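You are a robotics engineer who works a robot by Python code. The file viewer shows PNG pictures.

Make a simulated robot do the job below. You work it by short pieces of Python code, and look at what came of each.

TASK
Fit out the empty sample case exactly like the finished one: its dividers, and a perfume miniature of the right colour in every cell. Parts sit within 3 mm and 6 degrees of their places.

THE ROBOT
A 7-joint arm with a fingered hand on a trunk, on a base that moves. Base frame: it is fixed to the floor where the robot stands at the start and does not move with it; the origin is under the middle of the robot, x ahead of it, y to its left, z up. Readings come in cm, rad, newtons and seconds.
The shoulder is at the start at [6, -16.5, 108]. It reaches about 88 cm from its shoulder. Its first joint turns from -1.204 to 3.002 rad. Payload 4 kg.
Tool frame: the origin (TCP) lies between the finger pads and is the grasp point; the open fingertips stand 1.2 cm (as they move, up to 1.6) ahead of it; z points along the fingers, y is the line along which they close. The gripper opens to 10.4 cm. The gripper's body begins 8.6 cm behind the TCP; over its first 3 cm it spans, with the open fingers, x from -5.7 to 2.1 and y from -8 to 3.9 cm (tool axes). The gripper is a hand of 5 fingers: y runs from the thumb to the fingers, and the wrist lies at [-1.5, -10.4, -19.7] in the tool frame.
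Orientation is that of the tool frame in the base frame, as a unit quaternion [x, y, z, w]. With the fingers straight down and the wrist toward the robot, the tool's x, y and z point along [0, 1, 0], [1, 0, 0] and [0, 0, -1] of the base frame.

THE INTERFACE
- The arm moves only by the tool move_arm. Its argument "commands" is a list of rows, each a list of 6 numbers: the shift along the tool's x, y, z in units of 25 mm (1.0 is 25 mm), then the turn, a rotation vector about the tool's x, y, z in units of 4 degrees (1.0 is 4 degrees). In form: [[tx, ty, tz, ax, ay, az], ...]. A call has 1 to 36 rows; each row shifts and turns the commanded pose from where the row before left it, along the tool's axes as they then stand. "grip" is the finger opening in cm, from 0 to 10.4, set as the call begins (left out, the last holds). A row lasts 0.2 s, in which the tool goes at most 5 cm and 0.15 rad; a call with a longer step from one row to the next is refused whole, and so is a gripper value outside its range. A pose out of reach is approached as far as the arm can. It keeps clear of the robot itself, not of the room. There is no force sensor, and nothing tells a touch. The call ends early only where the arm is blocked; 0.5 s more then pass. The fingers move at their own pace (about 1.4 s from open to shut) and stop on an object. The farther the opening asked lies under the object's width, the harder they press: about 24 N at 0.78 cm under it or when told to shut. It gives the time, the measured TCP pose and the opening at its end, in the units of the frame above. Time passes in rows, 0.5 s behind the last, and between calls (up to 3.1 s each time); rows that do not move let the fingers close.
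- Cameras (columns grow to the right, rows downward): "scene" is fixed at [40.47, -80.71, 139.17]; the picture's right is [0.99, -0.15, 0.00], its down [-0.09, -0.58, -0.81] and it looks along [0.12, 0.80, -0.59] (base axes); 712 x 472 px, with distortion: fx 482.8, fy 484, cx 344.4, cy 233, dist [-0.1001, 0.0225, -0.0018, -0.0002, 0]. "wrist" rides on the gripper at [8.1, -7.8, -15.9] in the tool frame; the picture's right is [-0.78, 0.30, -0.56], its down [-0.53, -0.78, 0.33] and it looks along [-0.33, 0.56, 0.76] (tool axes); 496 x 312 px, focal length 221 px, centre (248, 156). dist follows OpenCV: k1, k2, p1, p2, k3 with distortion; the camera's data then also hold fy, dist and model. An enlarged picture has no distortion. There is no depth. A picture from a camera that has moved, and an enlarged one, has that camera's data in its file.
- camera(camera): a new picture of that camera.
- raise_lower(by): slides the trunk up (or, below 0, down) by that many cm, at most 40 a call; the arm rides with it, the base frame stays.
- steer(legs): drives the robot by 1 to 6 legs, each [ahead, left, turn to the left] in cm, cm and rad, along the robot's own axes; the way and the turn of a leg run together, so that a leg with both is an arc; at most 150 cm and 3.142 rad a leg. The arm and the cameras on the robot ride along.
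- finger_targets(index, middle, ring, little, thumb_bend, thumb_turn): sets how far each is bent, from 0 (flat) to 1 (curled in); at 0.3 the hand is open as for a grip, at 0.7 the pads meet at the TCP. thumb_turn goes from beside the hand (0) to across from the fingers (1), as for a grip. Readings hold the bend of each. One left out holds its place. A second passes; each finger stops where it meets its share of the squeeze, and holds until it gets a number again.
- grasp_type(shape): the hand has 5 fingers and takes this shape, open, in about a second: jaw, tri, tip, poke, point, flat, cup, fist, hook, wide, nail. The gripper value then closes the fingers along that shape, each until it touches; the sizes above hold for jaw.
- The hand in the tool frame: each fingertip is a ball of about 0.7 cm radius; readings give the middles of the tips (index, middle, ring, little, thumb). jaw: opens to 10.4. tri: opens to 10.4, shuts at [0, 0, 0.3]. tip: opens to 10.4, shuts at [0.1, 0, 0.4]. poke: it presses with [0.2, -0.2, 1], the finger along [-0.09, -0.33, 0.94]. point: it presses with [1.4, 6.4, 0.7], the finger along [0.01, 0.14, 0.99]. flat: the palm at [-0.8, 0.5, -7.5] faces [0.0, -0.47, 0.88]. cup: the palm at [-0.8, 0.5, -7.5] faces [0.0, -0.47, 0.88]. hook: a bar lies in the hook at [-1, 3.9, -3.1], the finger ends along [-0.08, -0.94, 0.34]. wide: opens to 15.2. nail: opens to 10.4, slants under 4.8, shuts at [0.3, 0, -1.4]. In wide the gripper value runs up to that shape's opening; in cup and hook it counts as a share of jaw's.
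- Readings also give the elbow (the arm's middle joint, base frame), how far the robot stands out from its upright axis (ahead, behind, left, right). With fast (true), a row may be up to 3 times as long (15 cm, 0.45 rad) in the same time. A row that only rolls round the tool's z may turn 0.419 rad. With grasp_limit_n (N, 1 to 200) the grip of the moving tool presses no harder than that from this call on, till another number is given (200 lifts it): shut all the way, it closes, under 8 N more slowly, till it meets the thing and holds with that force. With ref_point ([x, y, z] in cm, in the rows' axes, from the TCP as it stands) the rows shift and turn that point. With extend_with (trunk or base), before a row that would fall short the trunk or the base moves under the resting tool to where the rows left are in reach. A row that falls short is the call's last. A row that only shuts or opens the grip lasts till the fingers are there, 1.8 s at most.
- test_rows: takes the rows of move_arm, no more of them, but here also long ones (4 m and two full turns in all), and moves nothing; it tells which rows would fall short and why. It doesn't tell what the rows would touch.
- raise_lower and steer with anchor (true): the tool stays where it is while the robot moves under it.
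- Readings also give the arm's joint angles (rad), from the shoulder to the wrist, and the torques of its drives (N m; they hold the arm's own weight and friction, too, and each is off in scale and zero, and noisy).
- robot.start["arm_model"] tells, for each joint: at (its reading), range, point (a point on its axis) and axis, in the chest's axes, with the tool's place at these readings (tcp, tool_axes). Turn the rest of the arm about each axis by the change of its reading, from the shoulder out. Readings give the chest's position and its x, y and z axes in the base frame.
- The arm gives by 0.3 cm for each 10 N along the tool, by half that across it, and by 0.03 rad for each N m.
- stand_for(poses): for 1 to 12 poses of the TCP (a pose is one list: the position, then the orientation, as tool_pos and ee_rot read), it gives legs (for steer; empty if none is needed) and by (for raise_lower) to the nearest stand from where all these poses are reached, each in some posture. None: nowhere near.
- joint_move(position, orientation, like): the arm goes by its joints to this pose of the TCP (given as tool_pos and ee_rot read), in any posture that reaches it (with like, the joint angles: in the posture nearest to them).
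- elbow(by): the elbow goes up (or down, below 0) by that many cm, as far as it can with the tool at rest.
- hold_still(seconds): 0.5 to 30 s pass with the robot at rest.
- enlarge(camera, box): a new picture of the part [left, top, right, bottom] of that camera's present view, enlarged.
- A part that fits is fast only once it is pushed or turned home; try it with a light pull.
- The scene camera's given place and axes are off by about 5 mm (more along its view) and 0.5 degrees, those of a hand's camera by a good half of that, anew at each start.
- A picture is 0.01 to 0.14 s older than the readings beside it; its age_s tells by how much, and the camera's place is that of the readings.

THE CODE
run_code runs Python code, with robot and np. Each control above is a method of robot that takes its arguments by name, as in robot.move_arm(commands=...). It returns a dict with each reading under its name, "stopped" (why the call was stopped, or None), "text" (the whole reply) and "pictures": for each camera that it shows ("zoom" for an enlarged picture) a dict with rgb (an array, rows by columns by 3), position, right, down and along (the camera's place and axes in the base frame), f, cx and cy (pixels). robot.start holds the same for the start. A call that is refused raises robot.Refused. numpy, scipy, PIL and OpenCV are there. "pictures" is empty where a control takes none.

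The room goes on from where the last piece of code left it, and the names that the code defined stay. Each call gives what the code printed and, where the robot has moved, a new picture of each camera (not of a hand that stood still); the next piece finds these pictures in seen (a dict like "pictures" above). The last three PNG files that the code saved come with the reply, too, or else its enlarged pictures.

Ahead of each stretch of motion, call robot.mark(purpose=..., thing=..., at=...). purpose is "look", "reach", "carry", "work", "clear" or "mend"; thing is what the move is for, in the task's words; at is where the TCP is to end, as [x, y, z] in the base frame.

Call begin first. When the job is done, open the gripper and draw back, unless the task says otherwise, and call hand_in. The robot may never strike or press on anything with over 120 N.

Request:
begin()

```text
The code runs in /workdir/runs/start0.
time_s: 0.0
tool_pos: [38.48, -35.09, 104.31]
ee_rot: [0.707, 0.708, 0.001, -0.001]
opening: 10.35
shape: jaw
bend: [0.3, 0.3, 0.3, 0.3, 0.3, 0.97]
fingertips: [[0.66, 5.8, 0.25], [-1.13, 5.84, 0.34], [-2.76, 5.9, -0.05], [-4.25, 5.69, -1.93], [0.01, -5.89, 0.17]]
joint angles: [0.623, 2.122, -0.358, 2.196, 1.861, -0.97, 0.438]
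joint torques: [2.05, 6.37, 3.24, -2.69, -0.12, 0.98, -0.1]
elbow: [-2.61, -45.5, 123.29]
trunk travel left (down, up): [-57.5, 33.5]
robot x, y, heading: [-0.06, 0.02, 0.003]
stands out: [46.2, 24.0, 24.0, 54.0]
chest position: [0.11, -0.42, 108.01]
chest axes: [[1.0, 0.0, -0.0006], [0.0, 1.0, 0.0036], [0.0006, -0.0036, 1.0]]
at 0 s; pictures: scene, wrist
```

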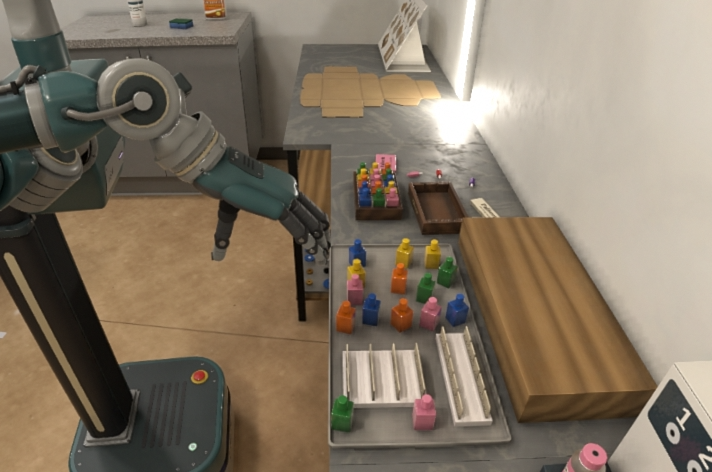

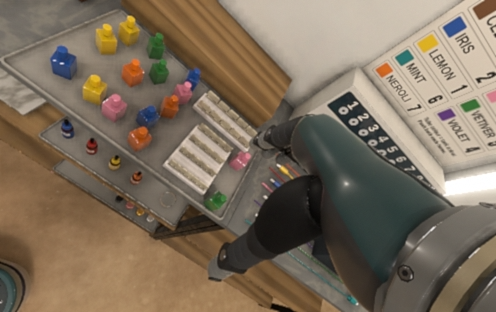

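```python
import json
print(robot.start.keys())
print(robot.start['arm_model'])
for k,v in robot.start['pictures'].items():
    print(k,{a:b for a,b in v.items() if a!='rgb'})
z1=robot.enlarge(camera='scene',box=[340,140,490,240])
z2=robot.enlarge(camera='scene',box=[320,230,500,350])
z3=robot.enlarge(camera='scene',box=[320,320,520,450])
print(z1['text'])
print({a:b for a,b in z1['pictures']['zoom'].items() if a!='rgb'}, z1['pictures']['zoom']['rgb'].shape)
```

```text
dict_keys(['stopped', 'text', 'time_s', 'tool_pos', 'ee_rot', 'opening', 'shape', 'bend', 'fingertips', 'joint angles', 'joint torques', 'elbow', 'trunk travel left (down, up)', 'robot x, y, heading', 'stands out', 'chest position', 'chest axes', 'pictures', 'arm_model'])
{'at': [0.62256, 2.12232, -0.35779, 2.19597, 1.86087, -0.96988, 0.43808], 'range': [[-1.15192, 2.96706], [-0.40143, 2.56563], [-2.56563, 2.56563], [0.03491, 2.51327], [-2.86234, 2.86234], [-2.00713, 2.00713], [-3.00197, 3.00197]], 'point': [[5.94, -9.11, 0.03], [5.94, -16.11, 0.05], [2.82, -24.78, 4.42], [-2.59, -45.38, 15.23], [7.6, -43.39, 16.25], [27.99, -35.78, 16.18], [31.3, -35.81, 11.79]], 'axis': [[0.0, -1.0, 0.0036], [-0.812, -0.0021, -0.5837], [-0.3058, -0.8502, 0.4286], [-0.1812, 0.4939, 0.8504], [0.9369, 0.3496, -0.0034], [0.3383, -0.9041, 0.2609], [0.6024, -0.0049, -0.7982]], 'slides': [False, False, False, False, False, False, False], 'tcp': [38.45, -34.4, -3.55], 'tool_axes': [[0.0002, 1.0, -0.006], [1.0, -0.0002, 0.0007], [0.0007, -0.006, -1.0]]}
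scene {'position': array([ 40.47, -80.71, 139.17]), 'right': array([ 0.9883, -0.1527,  0.    ]), 'down': array([-0.0899, -0.5819, -0.8083]), 'along': array([ 0.1234,  0.7988, -0.5888]), 'f': 482.8, 'cx': 344.4, 'cy': 233.0, 'fy': 484.0, 'dist': array([-0.1001,  0.0225, -0.0018, -0.0002,  0.    ]), 'model': 'radial', 'age_s': 0.127}
wrist {'position': array([ 30.79, -27.17, 120.18]), 'right': array([ 0.2956, -0.7769,  0.5559]), 'down': array([-0.7762, -0.5345, -0.3343]), 'along': array([ 0.5569, -0.3326, -0.761 ]), 'f': 220.8, 'cx': 248.0, 'cy': 156.0, 'age_s': 0.139}
4.69 times; it has an f, cx and cy of its own
{'position': array([ 40.47, -80.71, 139.17]), 'right': array([ 0.9883, -0.1527,  0.    ]), 'down': array([-0.0899, -0.5819, -0.8083]), 'along': array([ 0.1234,  0.7988, -0.5888]), 'f': 2264.2, 'cx': 20.7, 'cy': 440.5, 'age_s': 0.127} (475, 712, 3)
at 0 s; pictures: 002_zoom.png, 003_zoom.png, 004_zoom.png
```

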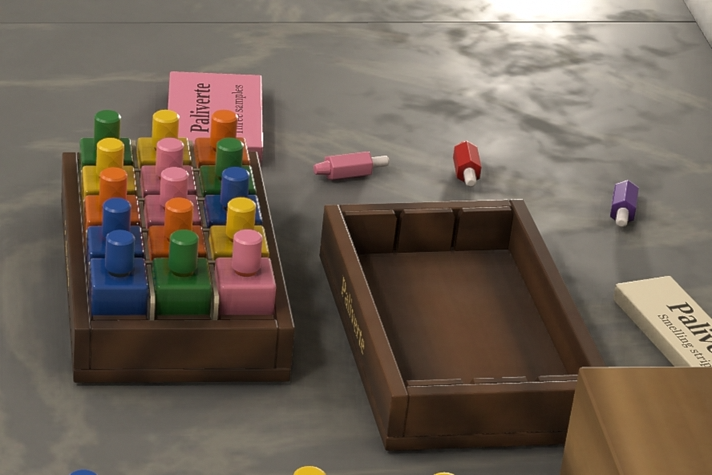

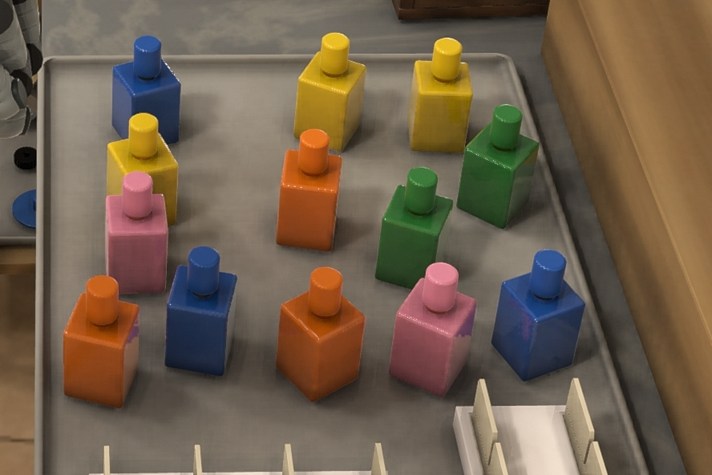

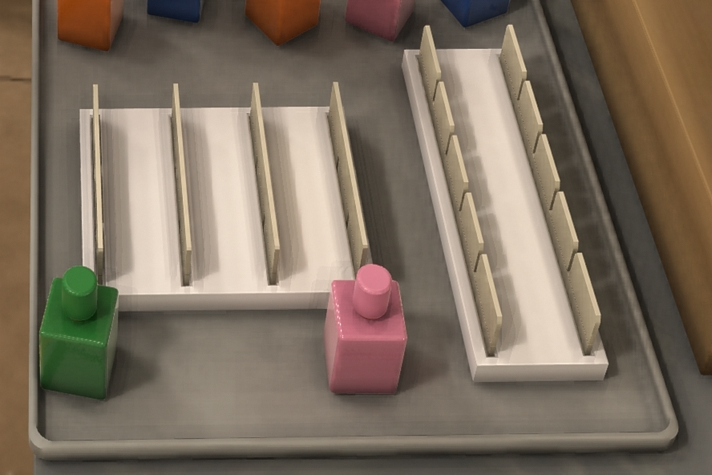

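```python
from PIL import Image
import cv2
Z={}
def zoom(name,box,cam='scene'):
    r=robot.enlarge(camera=cam,box=box)
    p=r['pictures']['zoom']; Z[name]=p
    return p
def save(name,img,scale=1):
    im=Image.fromarray(np.asarray(img).astype(np.uint8))
    if scale!=1: im=im.resize((int(im.width*scale),int(im.height*scale)),Image.BICUBIC)
    im.save(name+'.png')
p=zoom('fin',[335,150,425,225]); save('fin',p['rgb'],2); print(p['rgb'].shape,p['f'],p['cx'],p['cy'])
p=zoom('emp',[395,170,485,240]); save('emp',p['rgb'],2); print(p['rgb'].shape,p['f'],p['cx'],p['cy'])
p=zoom('long',[415,320,525,432]); save('long',p['rgb'],2); print(p['rgb'].shape,p['f'],p['cx'],p['cy'])
```

```text
(475, 712, 3) 3048.0 130.0 524.8
(475, 712, 3) 3251.4 -292.8 426.5
(475, 712, 3) 1942.4 -162.5 -351.8
at 0 s; pictures: fin.png, emp.png, long.png
```

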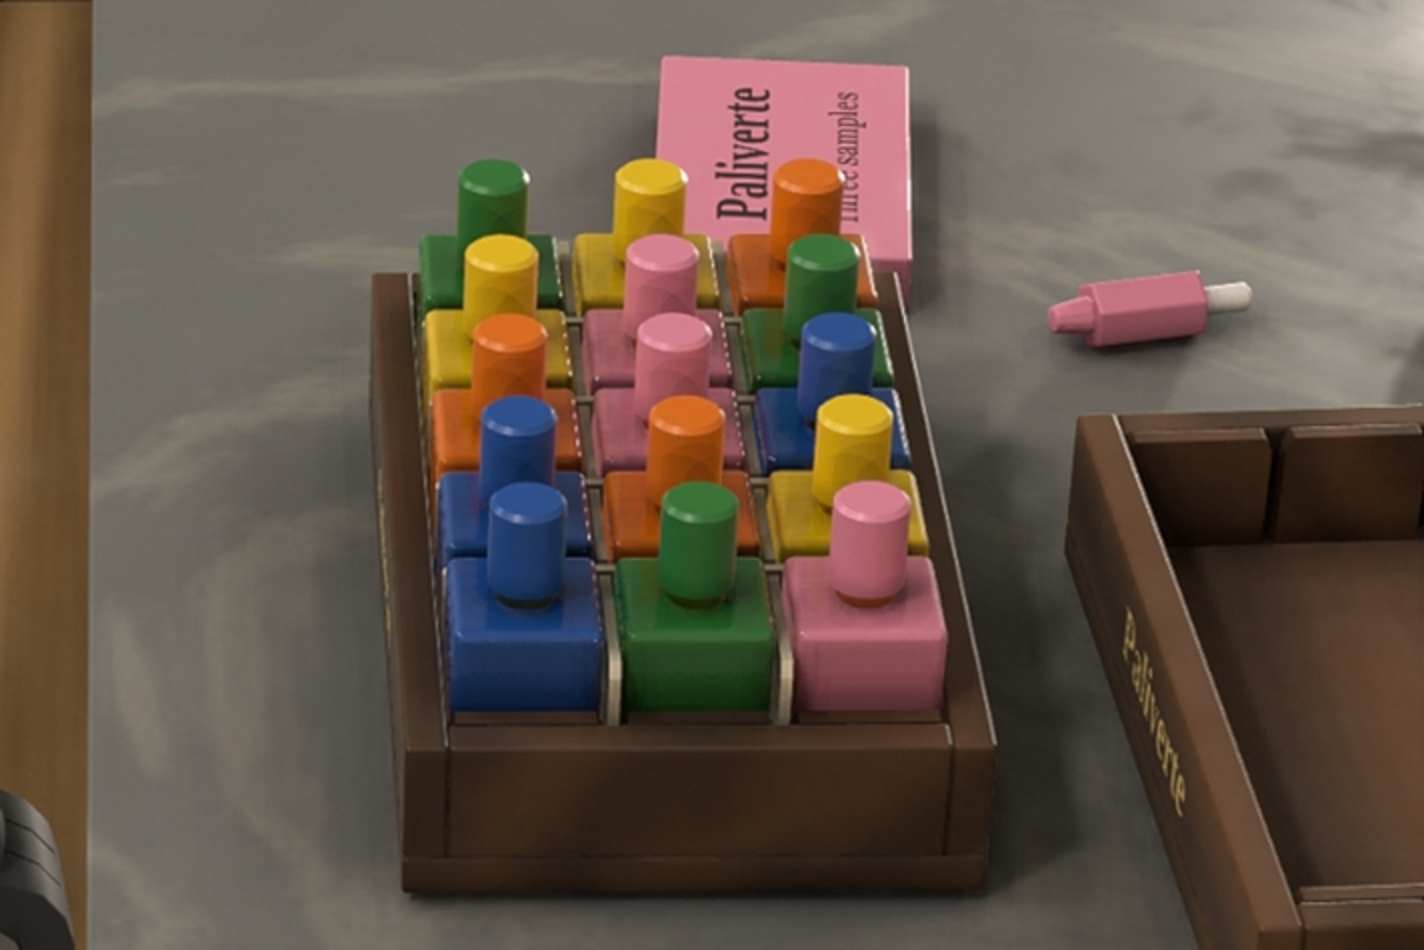

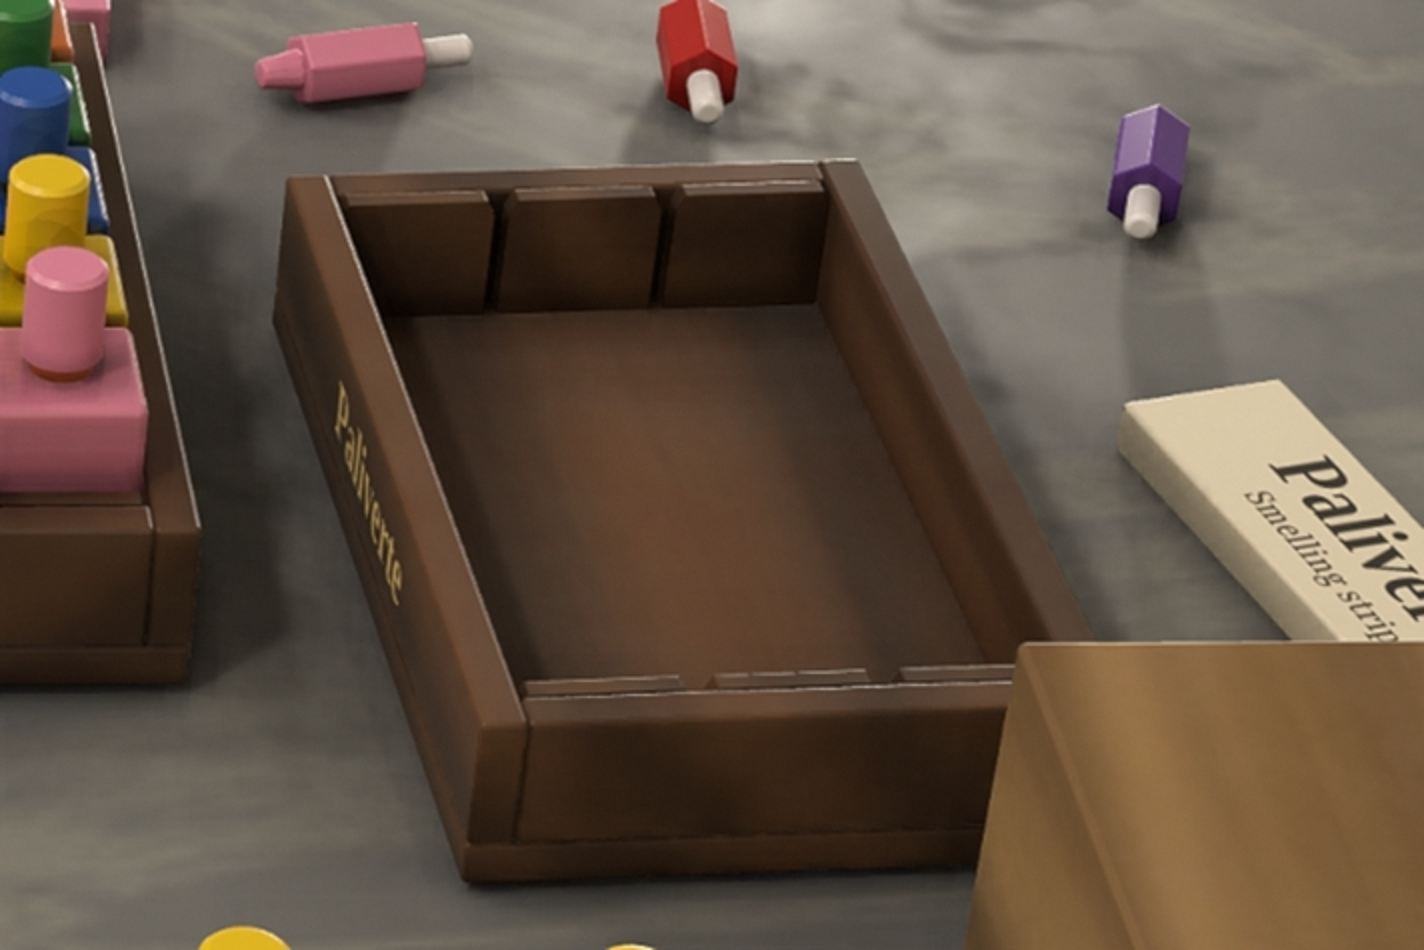

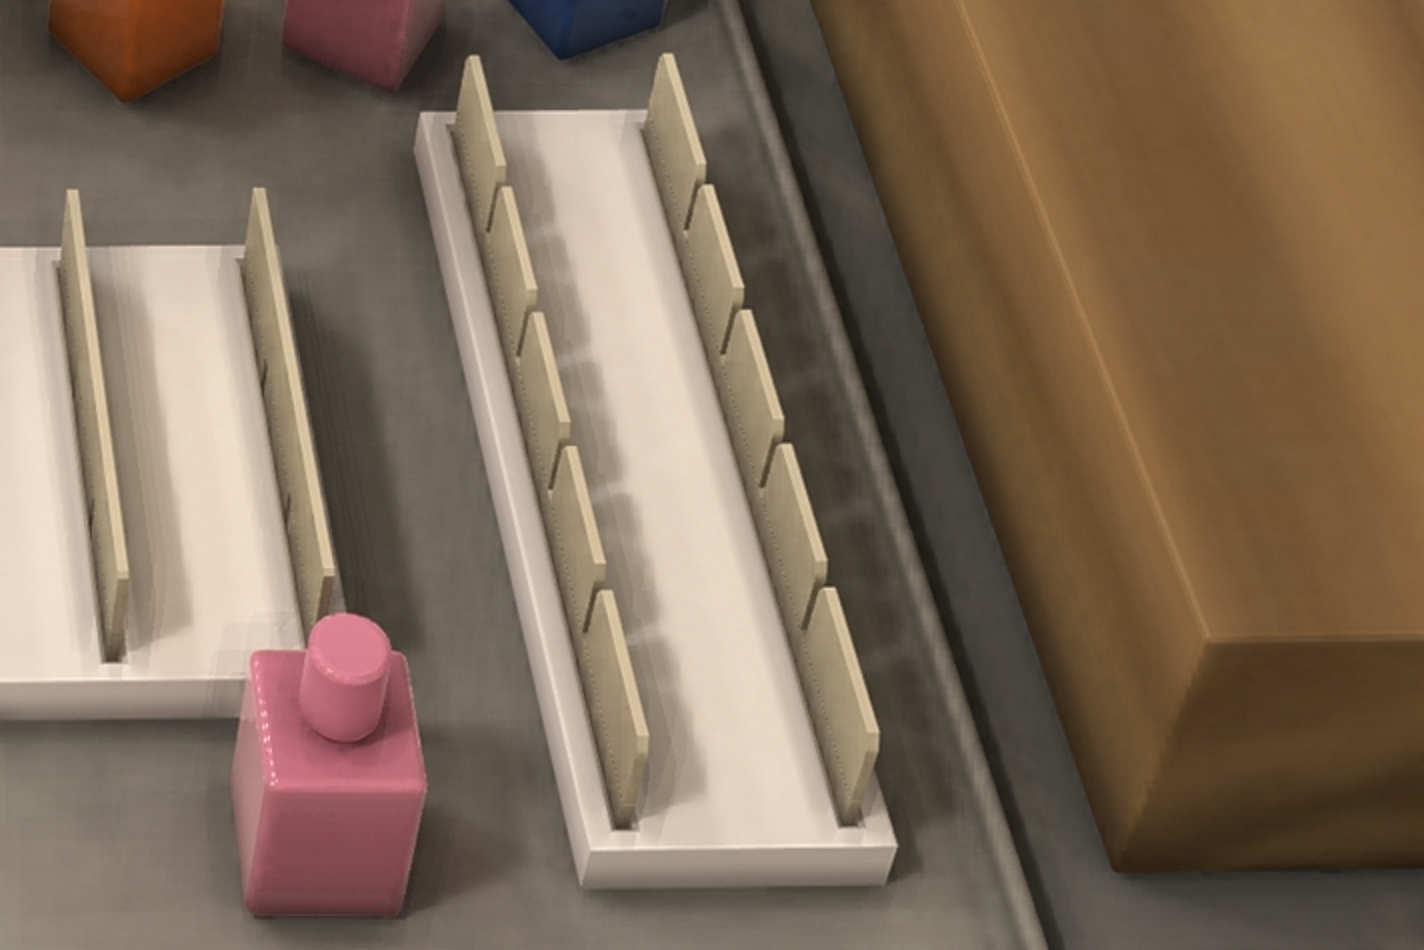

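```python
p=zoom('w1',[30,0,220,160],'wrist'); save('w1',p['rgb'],2); print(p['rgb'].shape,{a:b for a,b in p.items() if a!='rgb'})
p=zoom('w2',[150,80,280,220],'wrist'); save('w2',p['rgb'],2); print(p['rgb'].shape,p['f'],p['cx'],p['cy'])
p=zoom('bot',[325,232,485,340]); save('bot',p['rgb'],2); print(p['rgb'].shape,p['f'],p['cx'],p['cy'])
```

```text
(312, 496, 3) {'position': array([ 30.79, -27.17, 120.18]), 'right': array([ 0.2956, -0.7769,  0.5559]), 'down': array([-0.7762, -0.5345, -0.3343]), 'along': array([ 0.5569, -0.3326, -0.761 ]), 'f': 430.5, 'cx': 483.6, 'cy': 304.2, 'age_s': 0.139}
(312, 496, 3) 492.0 321.5 169.4
(475, 712, 3) 2095.0 88.7 4.2
at 0 s; pictures: w1.png, w2.png, bot.png
```

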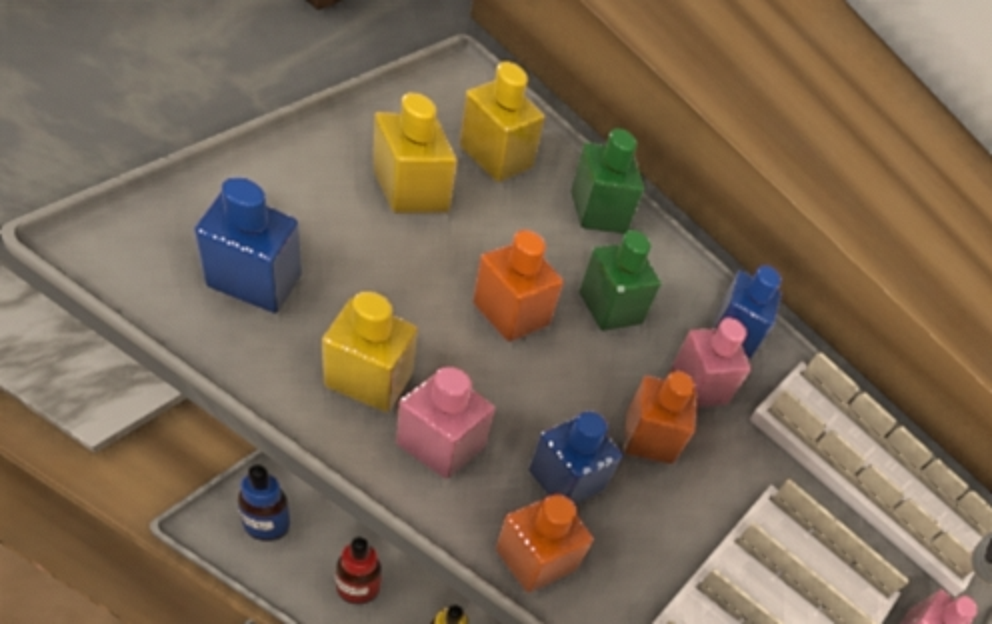

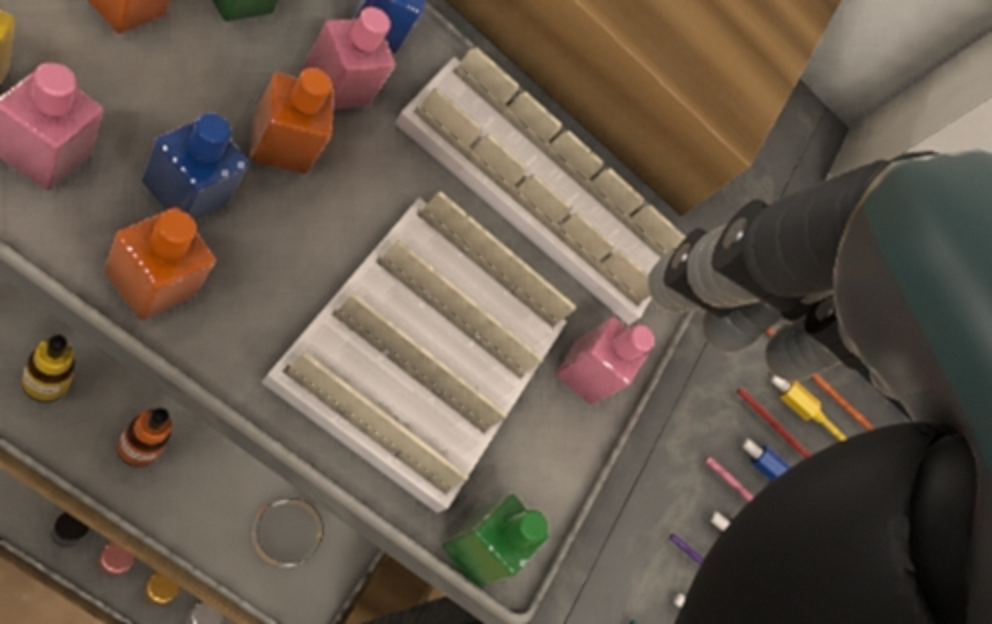

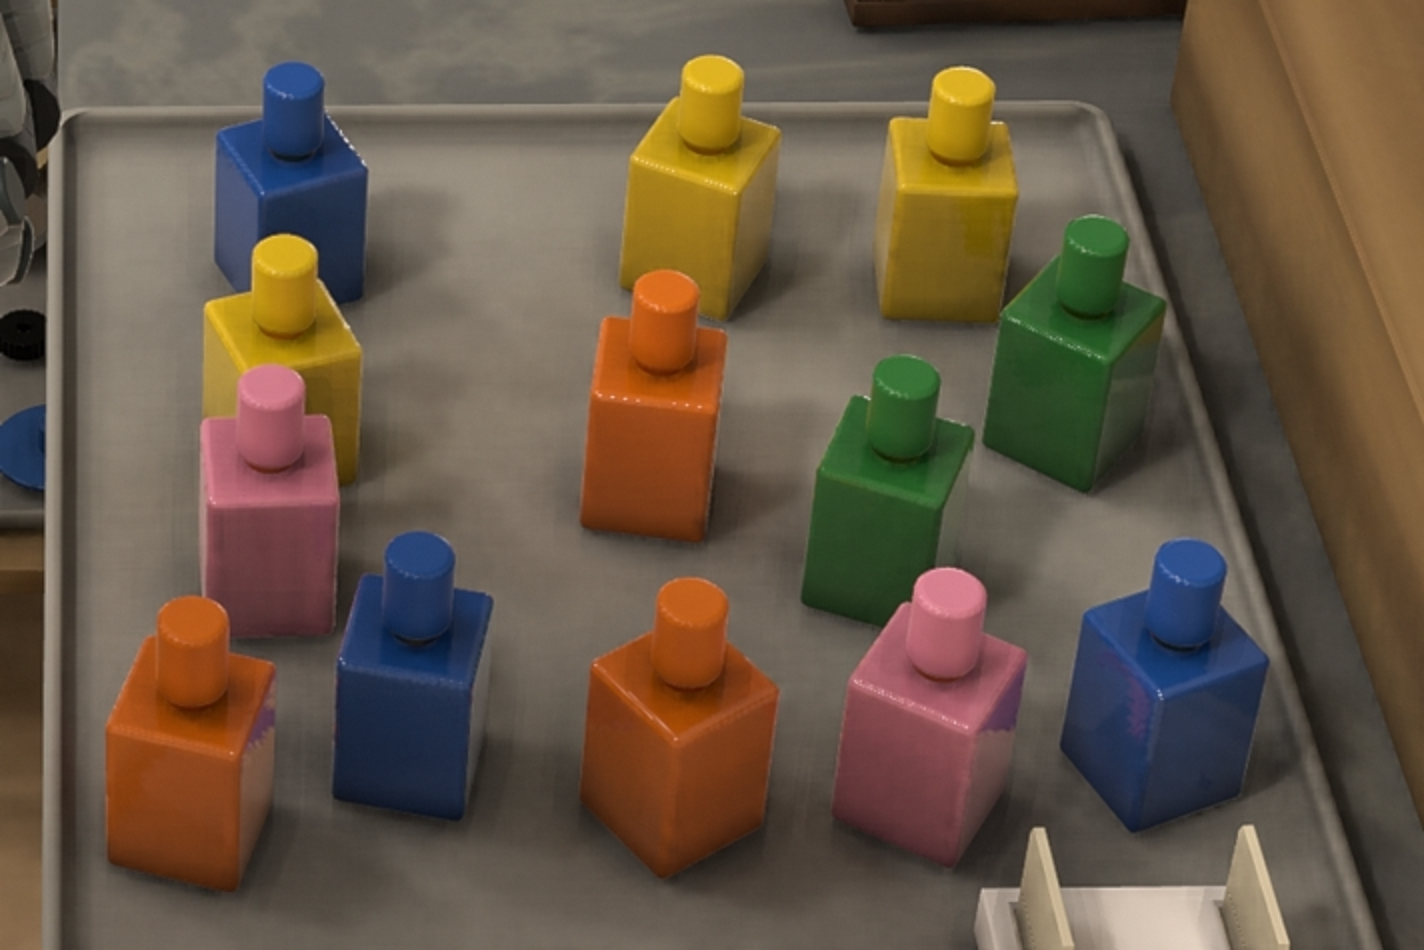

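```python
from scipy.spatial.transform import Rotation as Rot
from scipy.optimize import least_squares
np.set_printoptions(precision=3,suppress=True,linewidth=160)
def camR(p): 
    M=np.array([p['right'],p['down'],p['along']]).T
    u,s,vt=np.linalg.svd(M); return u@vt
def ray(p,uv,s=1):
    u=(uv[0]+.5)/s-.5; v=(uv[1]+.5)/s-.5
    d=np.array([(u-p['cx'])/p['f'],(v-p['cy'])/p.get('fy',p['f']),1.])
    if 'dist' in p:
        K=np.array([[p['f'],0,p['cx']],[0,p['fy'],p['cy']],[0,0,1]])
        x=cv2.undistortPoints(np.array([[[u,v]]],float),K,np.array(p['dist']))[0,0]; d=np.array([x[0],x[1],1.])
    d=camR(p)@d
    return np.array(p['position'],float),d/np.linalg.norm(d)
def tri(rays):
    A=np.zeros((3,3));b=np.zeros(3)
    for o,d in rays:
        M=np.eye(3)-np.outer(d,d);A+=M;b+=M@o
    x=np.linalg.solve(A,b)
    return x,[float(np.linalg.norm(np.cross(x-o,d))) for o,d in rays]
def onz(p,uv,z,s=1):
    o,d=ray(p,uv,s); return o+d*(z-o[2])/d[2]
def proj(p,X,s=1):
    X=np.atleast_2d(X); c=(X-np.array(p['position']))@camR(p)
    x=c[:,0]/c[:,2];y=c[:,1]/c[:,2]
    if 'dist' in p:
        k1,k2,p1,p2,k3=p['dist']; r2=x*x+y*y; f=1+k1*r2+k2*r2*r2+k3*r2**3
        x,y=x*f+2*p1*x*y+p2*(r2+2*x*x), y*f+p1*(r2+2*y*y)+2*p2*x*y
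    u=x*p['f']+p['cx'];v=y*p.get('fy',p['f'])+p['cy']
    return np.stack([(u+.5)*s-.5,(v+.5)*s-.5],1)
caps={'B1':((294,81),(242,192)),'Y2':((713,74),(418,106)),'Y3':((963,85),(512,74)),'G1':((1096,234),(622,140)),
'Y1':((285,254),(372,306)),'O2':((667,290),(529,243)),'G2':((907,375),(637,241)),'P1':((271,386),(452,380)),
'B2':((420,554),(590,424)),'O1':((193,620),(559,508)),'O3':((693,600),(680,383)),'P2':((950,590),(732,330)),'B3':((1191,562),(769,276))}
for k,(a,b) in caps.items():
    print(k,*tri([ray(Z['bot'],a,2),ray(Z['w1'],b,2)]))
print('pink',*tri([ray(Z['long'],(350,646),2),ray(Z['w2'],(641,338),2)]))
print('long end',*tri([ray(Z['long'],(668,55),2),ray(Z['w2'],(474,48),2)]))
print('long rack',*tri([ray(Z['long'],(421,112),2),ray(Z['w2'],(398,116),2)]))
print('long rack2',*tri([ray(Z['long'],(588,849),2),ray(Z['w2'],(635,320),2)]))
print('blue bottom',*tri([ray(Z['bot'],(665,877),2),ray(Z['w1'],(674,462),2)]))
```

```text
B1 [54.637 -6.859 82.609] [0.19022967334203317, 0.1902296733420355]
Y2 [64.037 -7.931 82.591] [0.23960390521889582, 0.2396039052188991]
Y3 [69.477 -9.207 82.666] [0.28732077410992574, 0.2873207741099138]
G1 [ 70.727 -14.683  82.608] [0.28647786522502733, 0.2864778652250478]
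Y1 [ 53.374 -12.959  82.704] [0.19883990038047183, 0.19883990038048796]
O2 [ 61.141 -15.221  82.639] [0.233530688225656, 0.2335306882256553]
G2 [ 65.383 -18.564  82.66 ] [0.2924117822915875, 0.2924117822915971]
P1 [ 52.403 -17.034  82.679] [0.23836457815122528, 0.2383645781512284]
B2 [ 54.43  -22.317  82.637] [0.22938481361289956, 0.22938481361289526]
O1 [ 49.803 -23.512  82.713] [0.26189119148450657, 0.2618911914845061]
O3 [ 59.387 -24.339  82.653] [0.2634048632466163, 0.2634048632466338]
P2 [ 64.361 -24.8    82.65 ] [0.273949005418662, 0.2739490054186613]
B3 [ 69.288 -24.678  82.645] [0.34007721195854723, 0.34007721195856516]
pink [ 57.898 -43.459  82.645] [0.28965561004567497, 0.289655610045682]
long end [ 69.076 -29.419  80.284] [0.34467292128950633, 0.34467292128948895]
long rack [ 64.476 -28.138  77.785] [0.20042641613811987, 0.20042641613812093]
long rack2 [ 62.268 -44.822  77.778] [0.28032519895531766, 0.28032519895532393]
blue bottom [ 58.841 -26.151  77.008] [0.33716913600995646, 0.33716913600994836]
at 0 s; pictures: none, as the robot has not moved
```

```python
print('case bottom',*tri([ray(Z['emp'],(467,882),2),ray(Z['w1'],(320,9),2)]))
print('board bottom',*tri([ray(Z['long'],(1116,870),2),ray(Z['w2'],(681,214),2)]))
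print('board bottom2',*tri([ray(Z['bot'],(1172,105),2),ray(Z['w1'],(472,20),2)]))
print('board top',*tri([ray(Z['long'],(1211,640),2),ray(Z['w2'],(753,165),2)]))
print('short end',*tri([ray(Z['long'],(259,189),2),ray(Z['w2'],(441,193),2)]))
print('short end2',*tri([ray(Z['long'],(328,573),2),ray(Z['w2'],(575,306),2)]))
def height(p,uvb,uvt,zb,s=2):
    B=onz(p,uvb,zb,s); o,d=ray(p,uvt,s)
    x,r=tri([(o,d),(B,np.array([0,0,1.]))]); return B,x,r
zt=76.5
print(height(Z['emp'],(467,882),(484,724),zt))
print(height(Z['fin'],(403,893),(406,751),zt))
print(height(Z['fin'],(987,889),(997,746),zt))
for zz in [79.9]:
  for n,uv in [('fin',(406,751)),('fin',(997,746)),('fin',(372,274)),('fin',(897,272)),('emp',(484,724)),('emp',(288,178)),('emp',(858,160))]:
    print(n,onz(Z[n],uv,zz,2))
fc=[[(493,177),(651,176),(808,176)],[(501,252),(662,252),(823,251)],[(510,332),(674,331),(838,330)],[(519,415),(687,414),(855,413)],[(528,502),(700,501),(871,500)]]
for r in fc: print([onz(Z['fin'],uv,83.0,2)[:2] for uv in r])
p=zoom('sh',[335,335,440,415]); save('sh',p['rgb'],2)
p=zoom('empfar',[405,175,465,205]); save('empfar',p['rgb'],2)
p=zoom('wl',[185,85,265,155],'wrist'); save('wl',p['rgb'],3)
```

```text
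case bottom [70.675  1.277 76.593] [0.35174608067918234, 0.3517460806791548]
board bottom [ 72.028 -45.689  76.418] [0.48424528342965234, 0.48424528342964107]
board bottom2 [77.631 -2.689 76.269] [0.3192881192001976, 0.31928811920021466]
board top [ 71.977 -45.849  83.378] [0.45420948796218225, 0.45420948796214883]
short end [ 59.829 -31.751  80.447] [0.32813537940291004, 0.3281353794028979]
short end2 [ 58.738 -40.391  80.37 ] [0.39733661389126534, 0.397336613891264]
(array([70.402,  0.921, 76.5  ]), array([70.39 ,  0.925, 79.631]), [0.013171716366303923, 0.013171716366287669])
(array([56.892,  8.692, 76.5  ]), array([56.898,  8.691, 79.57 ]), [0.00557943915060082, 0.005579439150590518])
(array([67.37 ,  7.202, 76.5  ]), array([67.352,  7.207, 79.589]), [0.01921950751697996, 0.01921950751696076])
fin [56.812  8.195 79.9  ]
fin [67.194  6.755 79.9  ]
fin [59.125 25.426 79.9  ]
fin [69.527 23.902 79.9  ]
emp [70.243  0.561 79.9  ]
emp [71.634 17.763 79.9  ]
emp [82.018 16.813 79.9  ]
[array([61.129, 23.349]), array([64.179, 22.919]), array([67.202, 22.452])]
[array([60.726, 20.35 ]), array([63.762, 19.881]), array([66.806, 19.451])]
[array([60.323, 17.284]), array([63.356, 16.853]), array([66.391, 16.423])]
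[array([59.916, 14.239]), array([62.955, 13.807]), array([65.996, 13.373])]
[array([59.5  , 11.189]), array([62.542, 10.754]), array([65.568, 10.322])]
at 0 s; pictures: sh.png, empfar.png, wl.png
```

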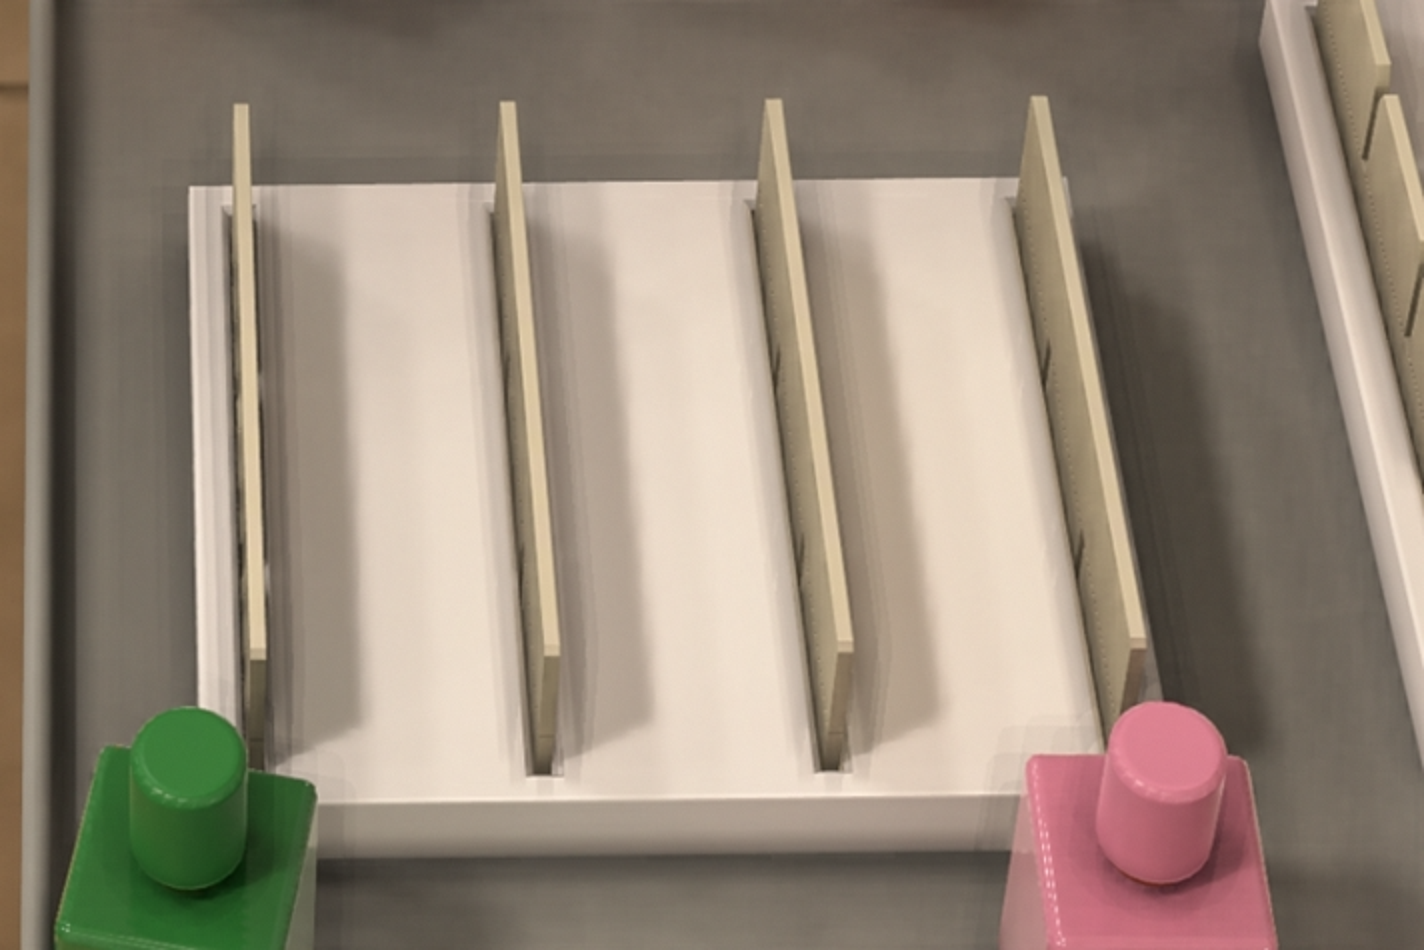

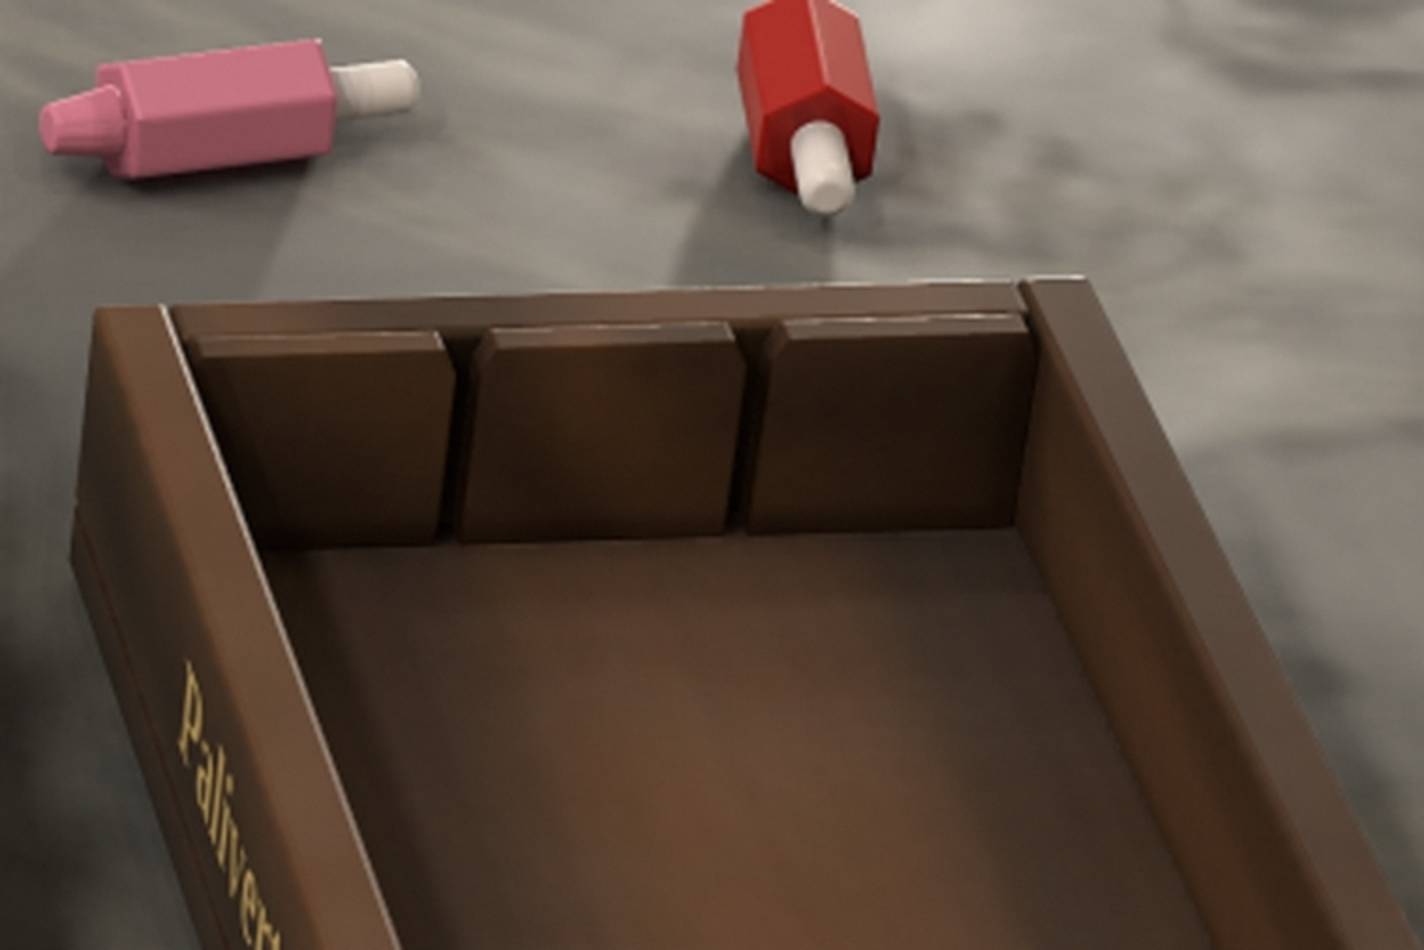

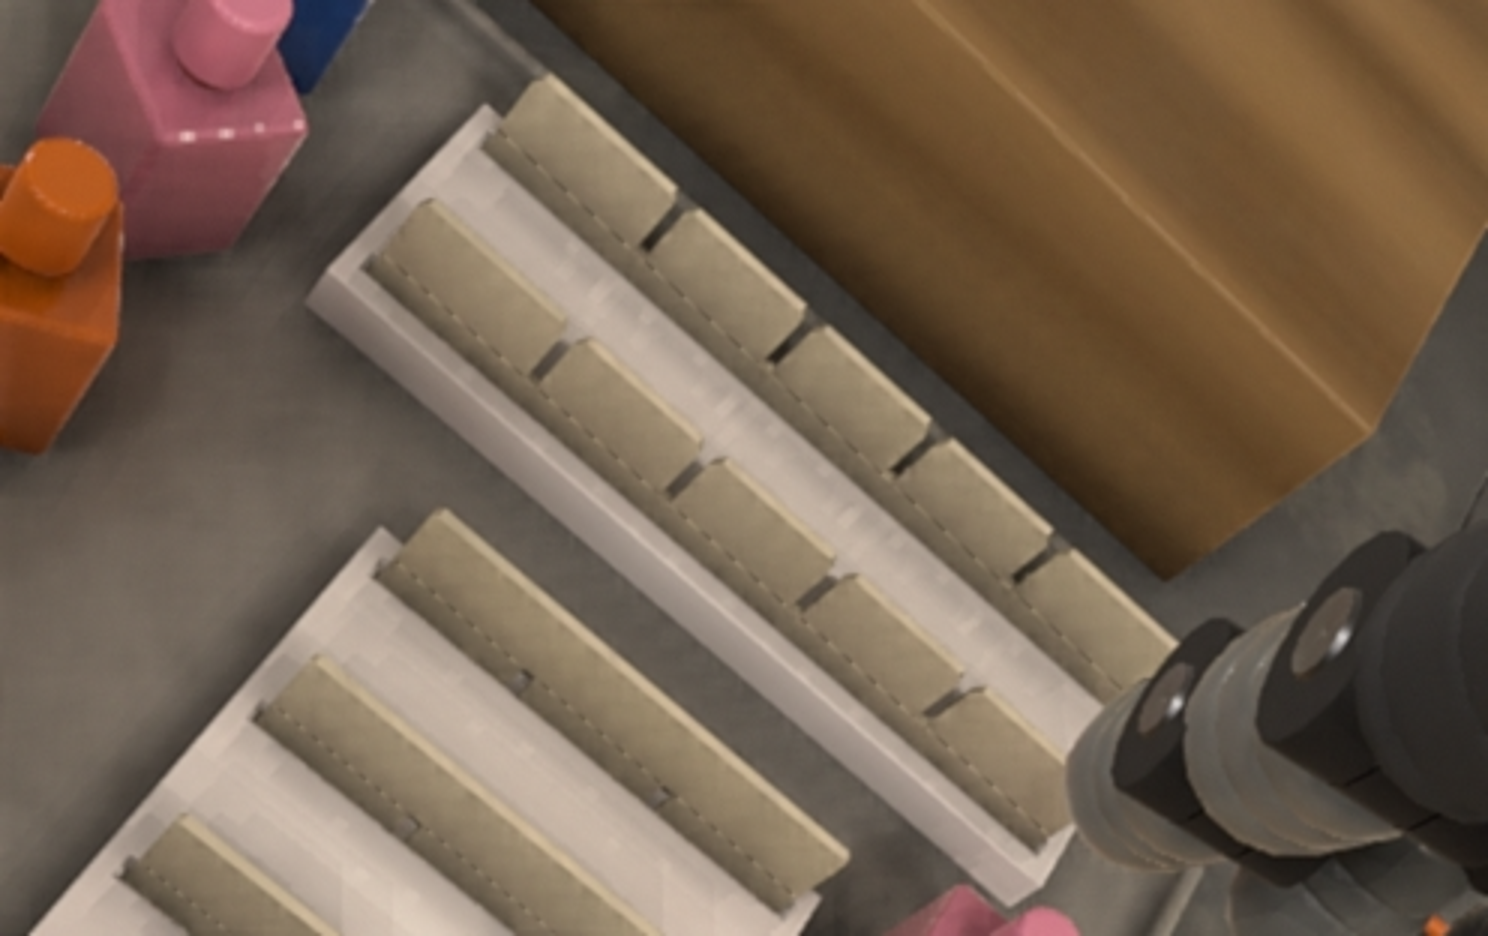

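```python
p=zoom('hand0',[195,165,345,275]); save('hand0',p['rgb'],2)
st=robot.start
def pose(r): return np.array(r['tool_pos'],float),Rot.from_quat(r['ee_rot']).as_matrix()
P,Rm=pose(st)
tips=P+np.array(st['fingertips'])@Rm.T
print(proj(p,tips,2))
p=zoom('hand0w',[190,90,400,300],'wrist'); save('hand0w',p['rgb'],3)
print(proj(p,tips,3))
w=st['pictures']['wrist']
print(Rm.T@(w['position']-P), Rm.T@camR(w))
print(st['tool_pos'],st['ee_rot'],st['joint angles'])
```

```text
[[1121.067  664.675]
 [1138.36   747.699]
 [1155.602  799.422]
 [1148.588  759.794]
 [ 269.234  768.82 ]]
[[564.907 241.856]
 [622.083 284.557]
 [684.728 314.194]
 [787.118 329.931]
 [396.921 804.457]]
[  7.976  -7.679 -15.848] [[-0.776 -0.534 -0.336]
 [ 0.295 -0.777  0.556]
 [-0.558  0.333  0.76 ]]
[38.48, -35.09, 104.31] [0.707, 0.708, 0.001, -0.001] [0.623, 2.122, -0.358, 2.196, 1.861, -0.97, 0.438]
at 0 s; pictures: hand0.png, hand0w.png
```

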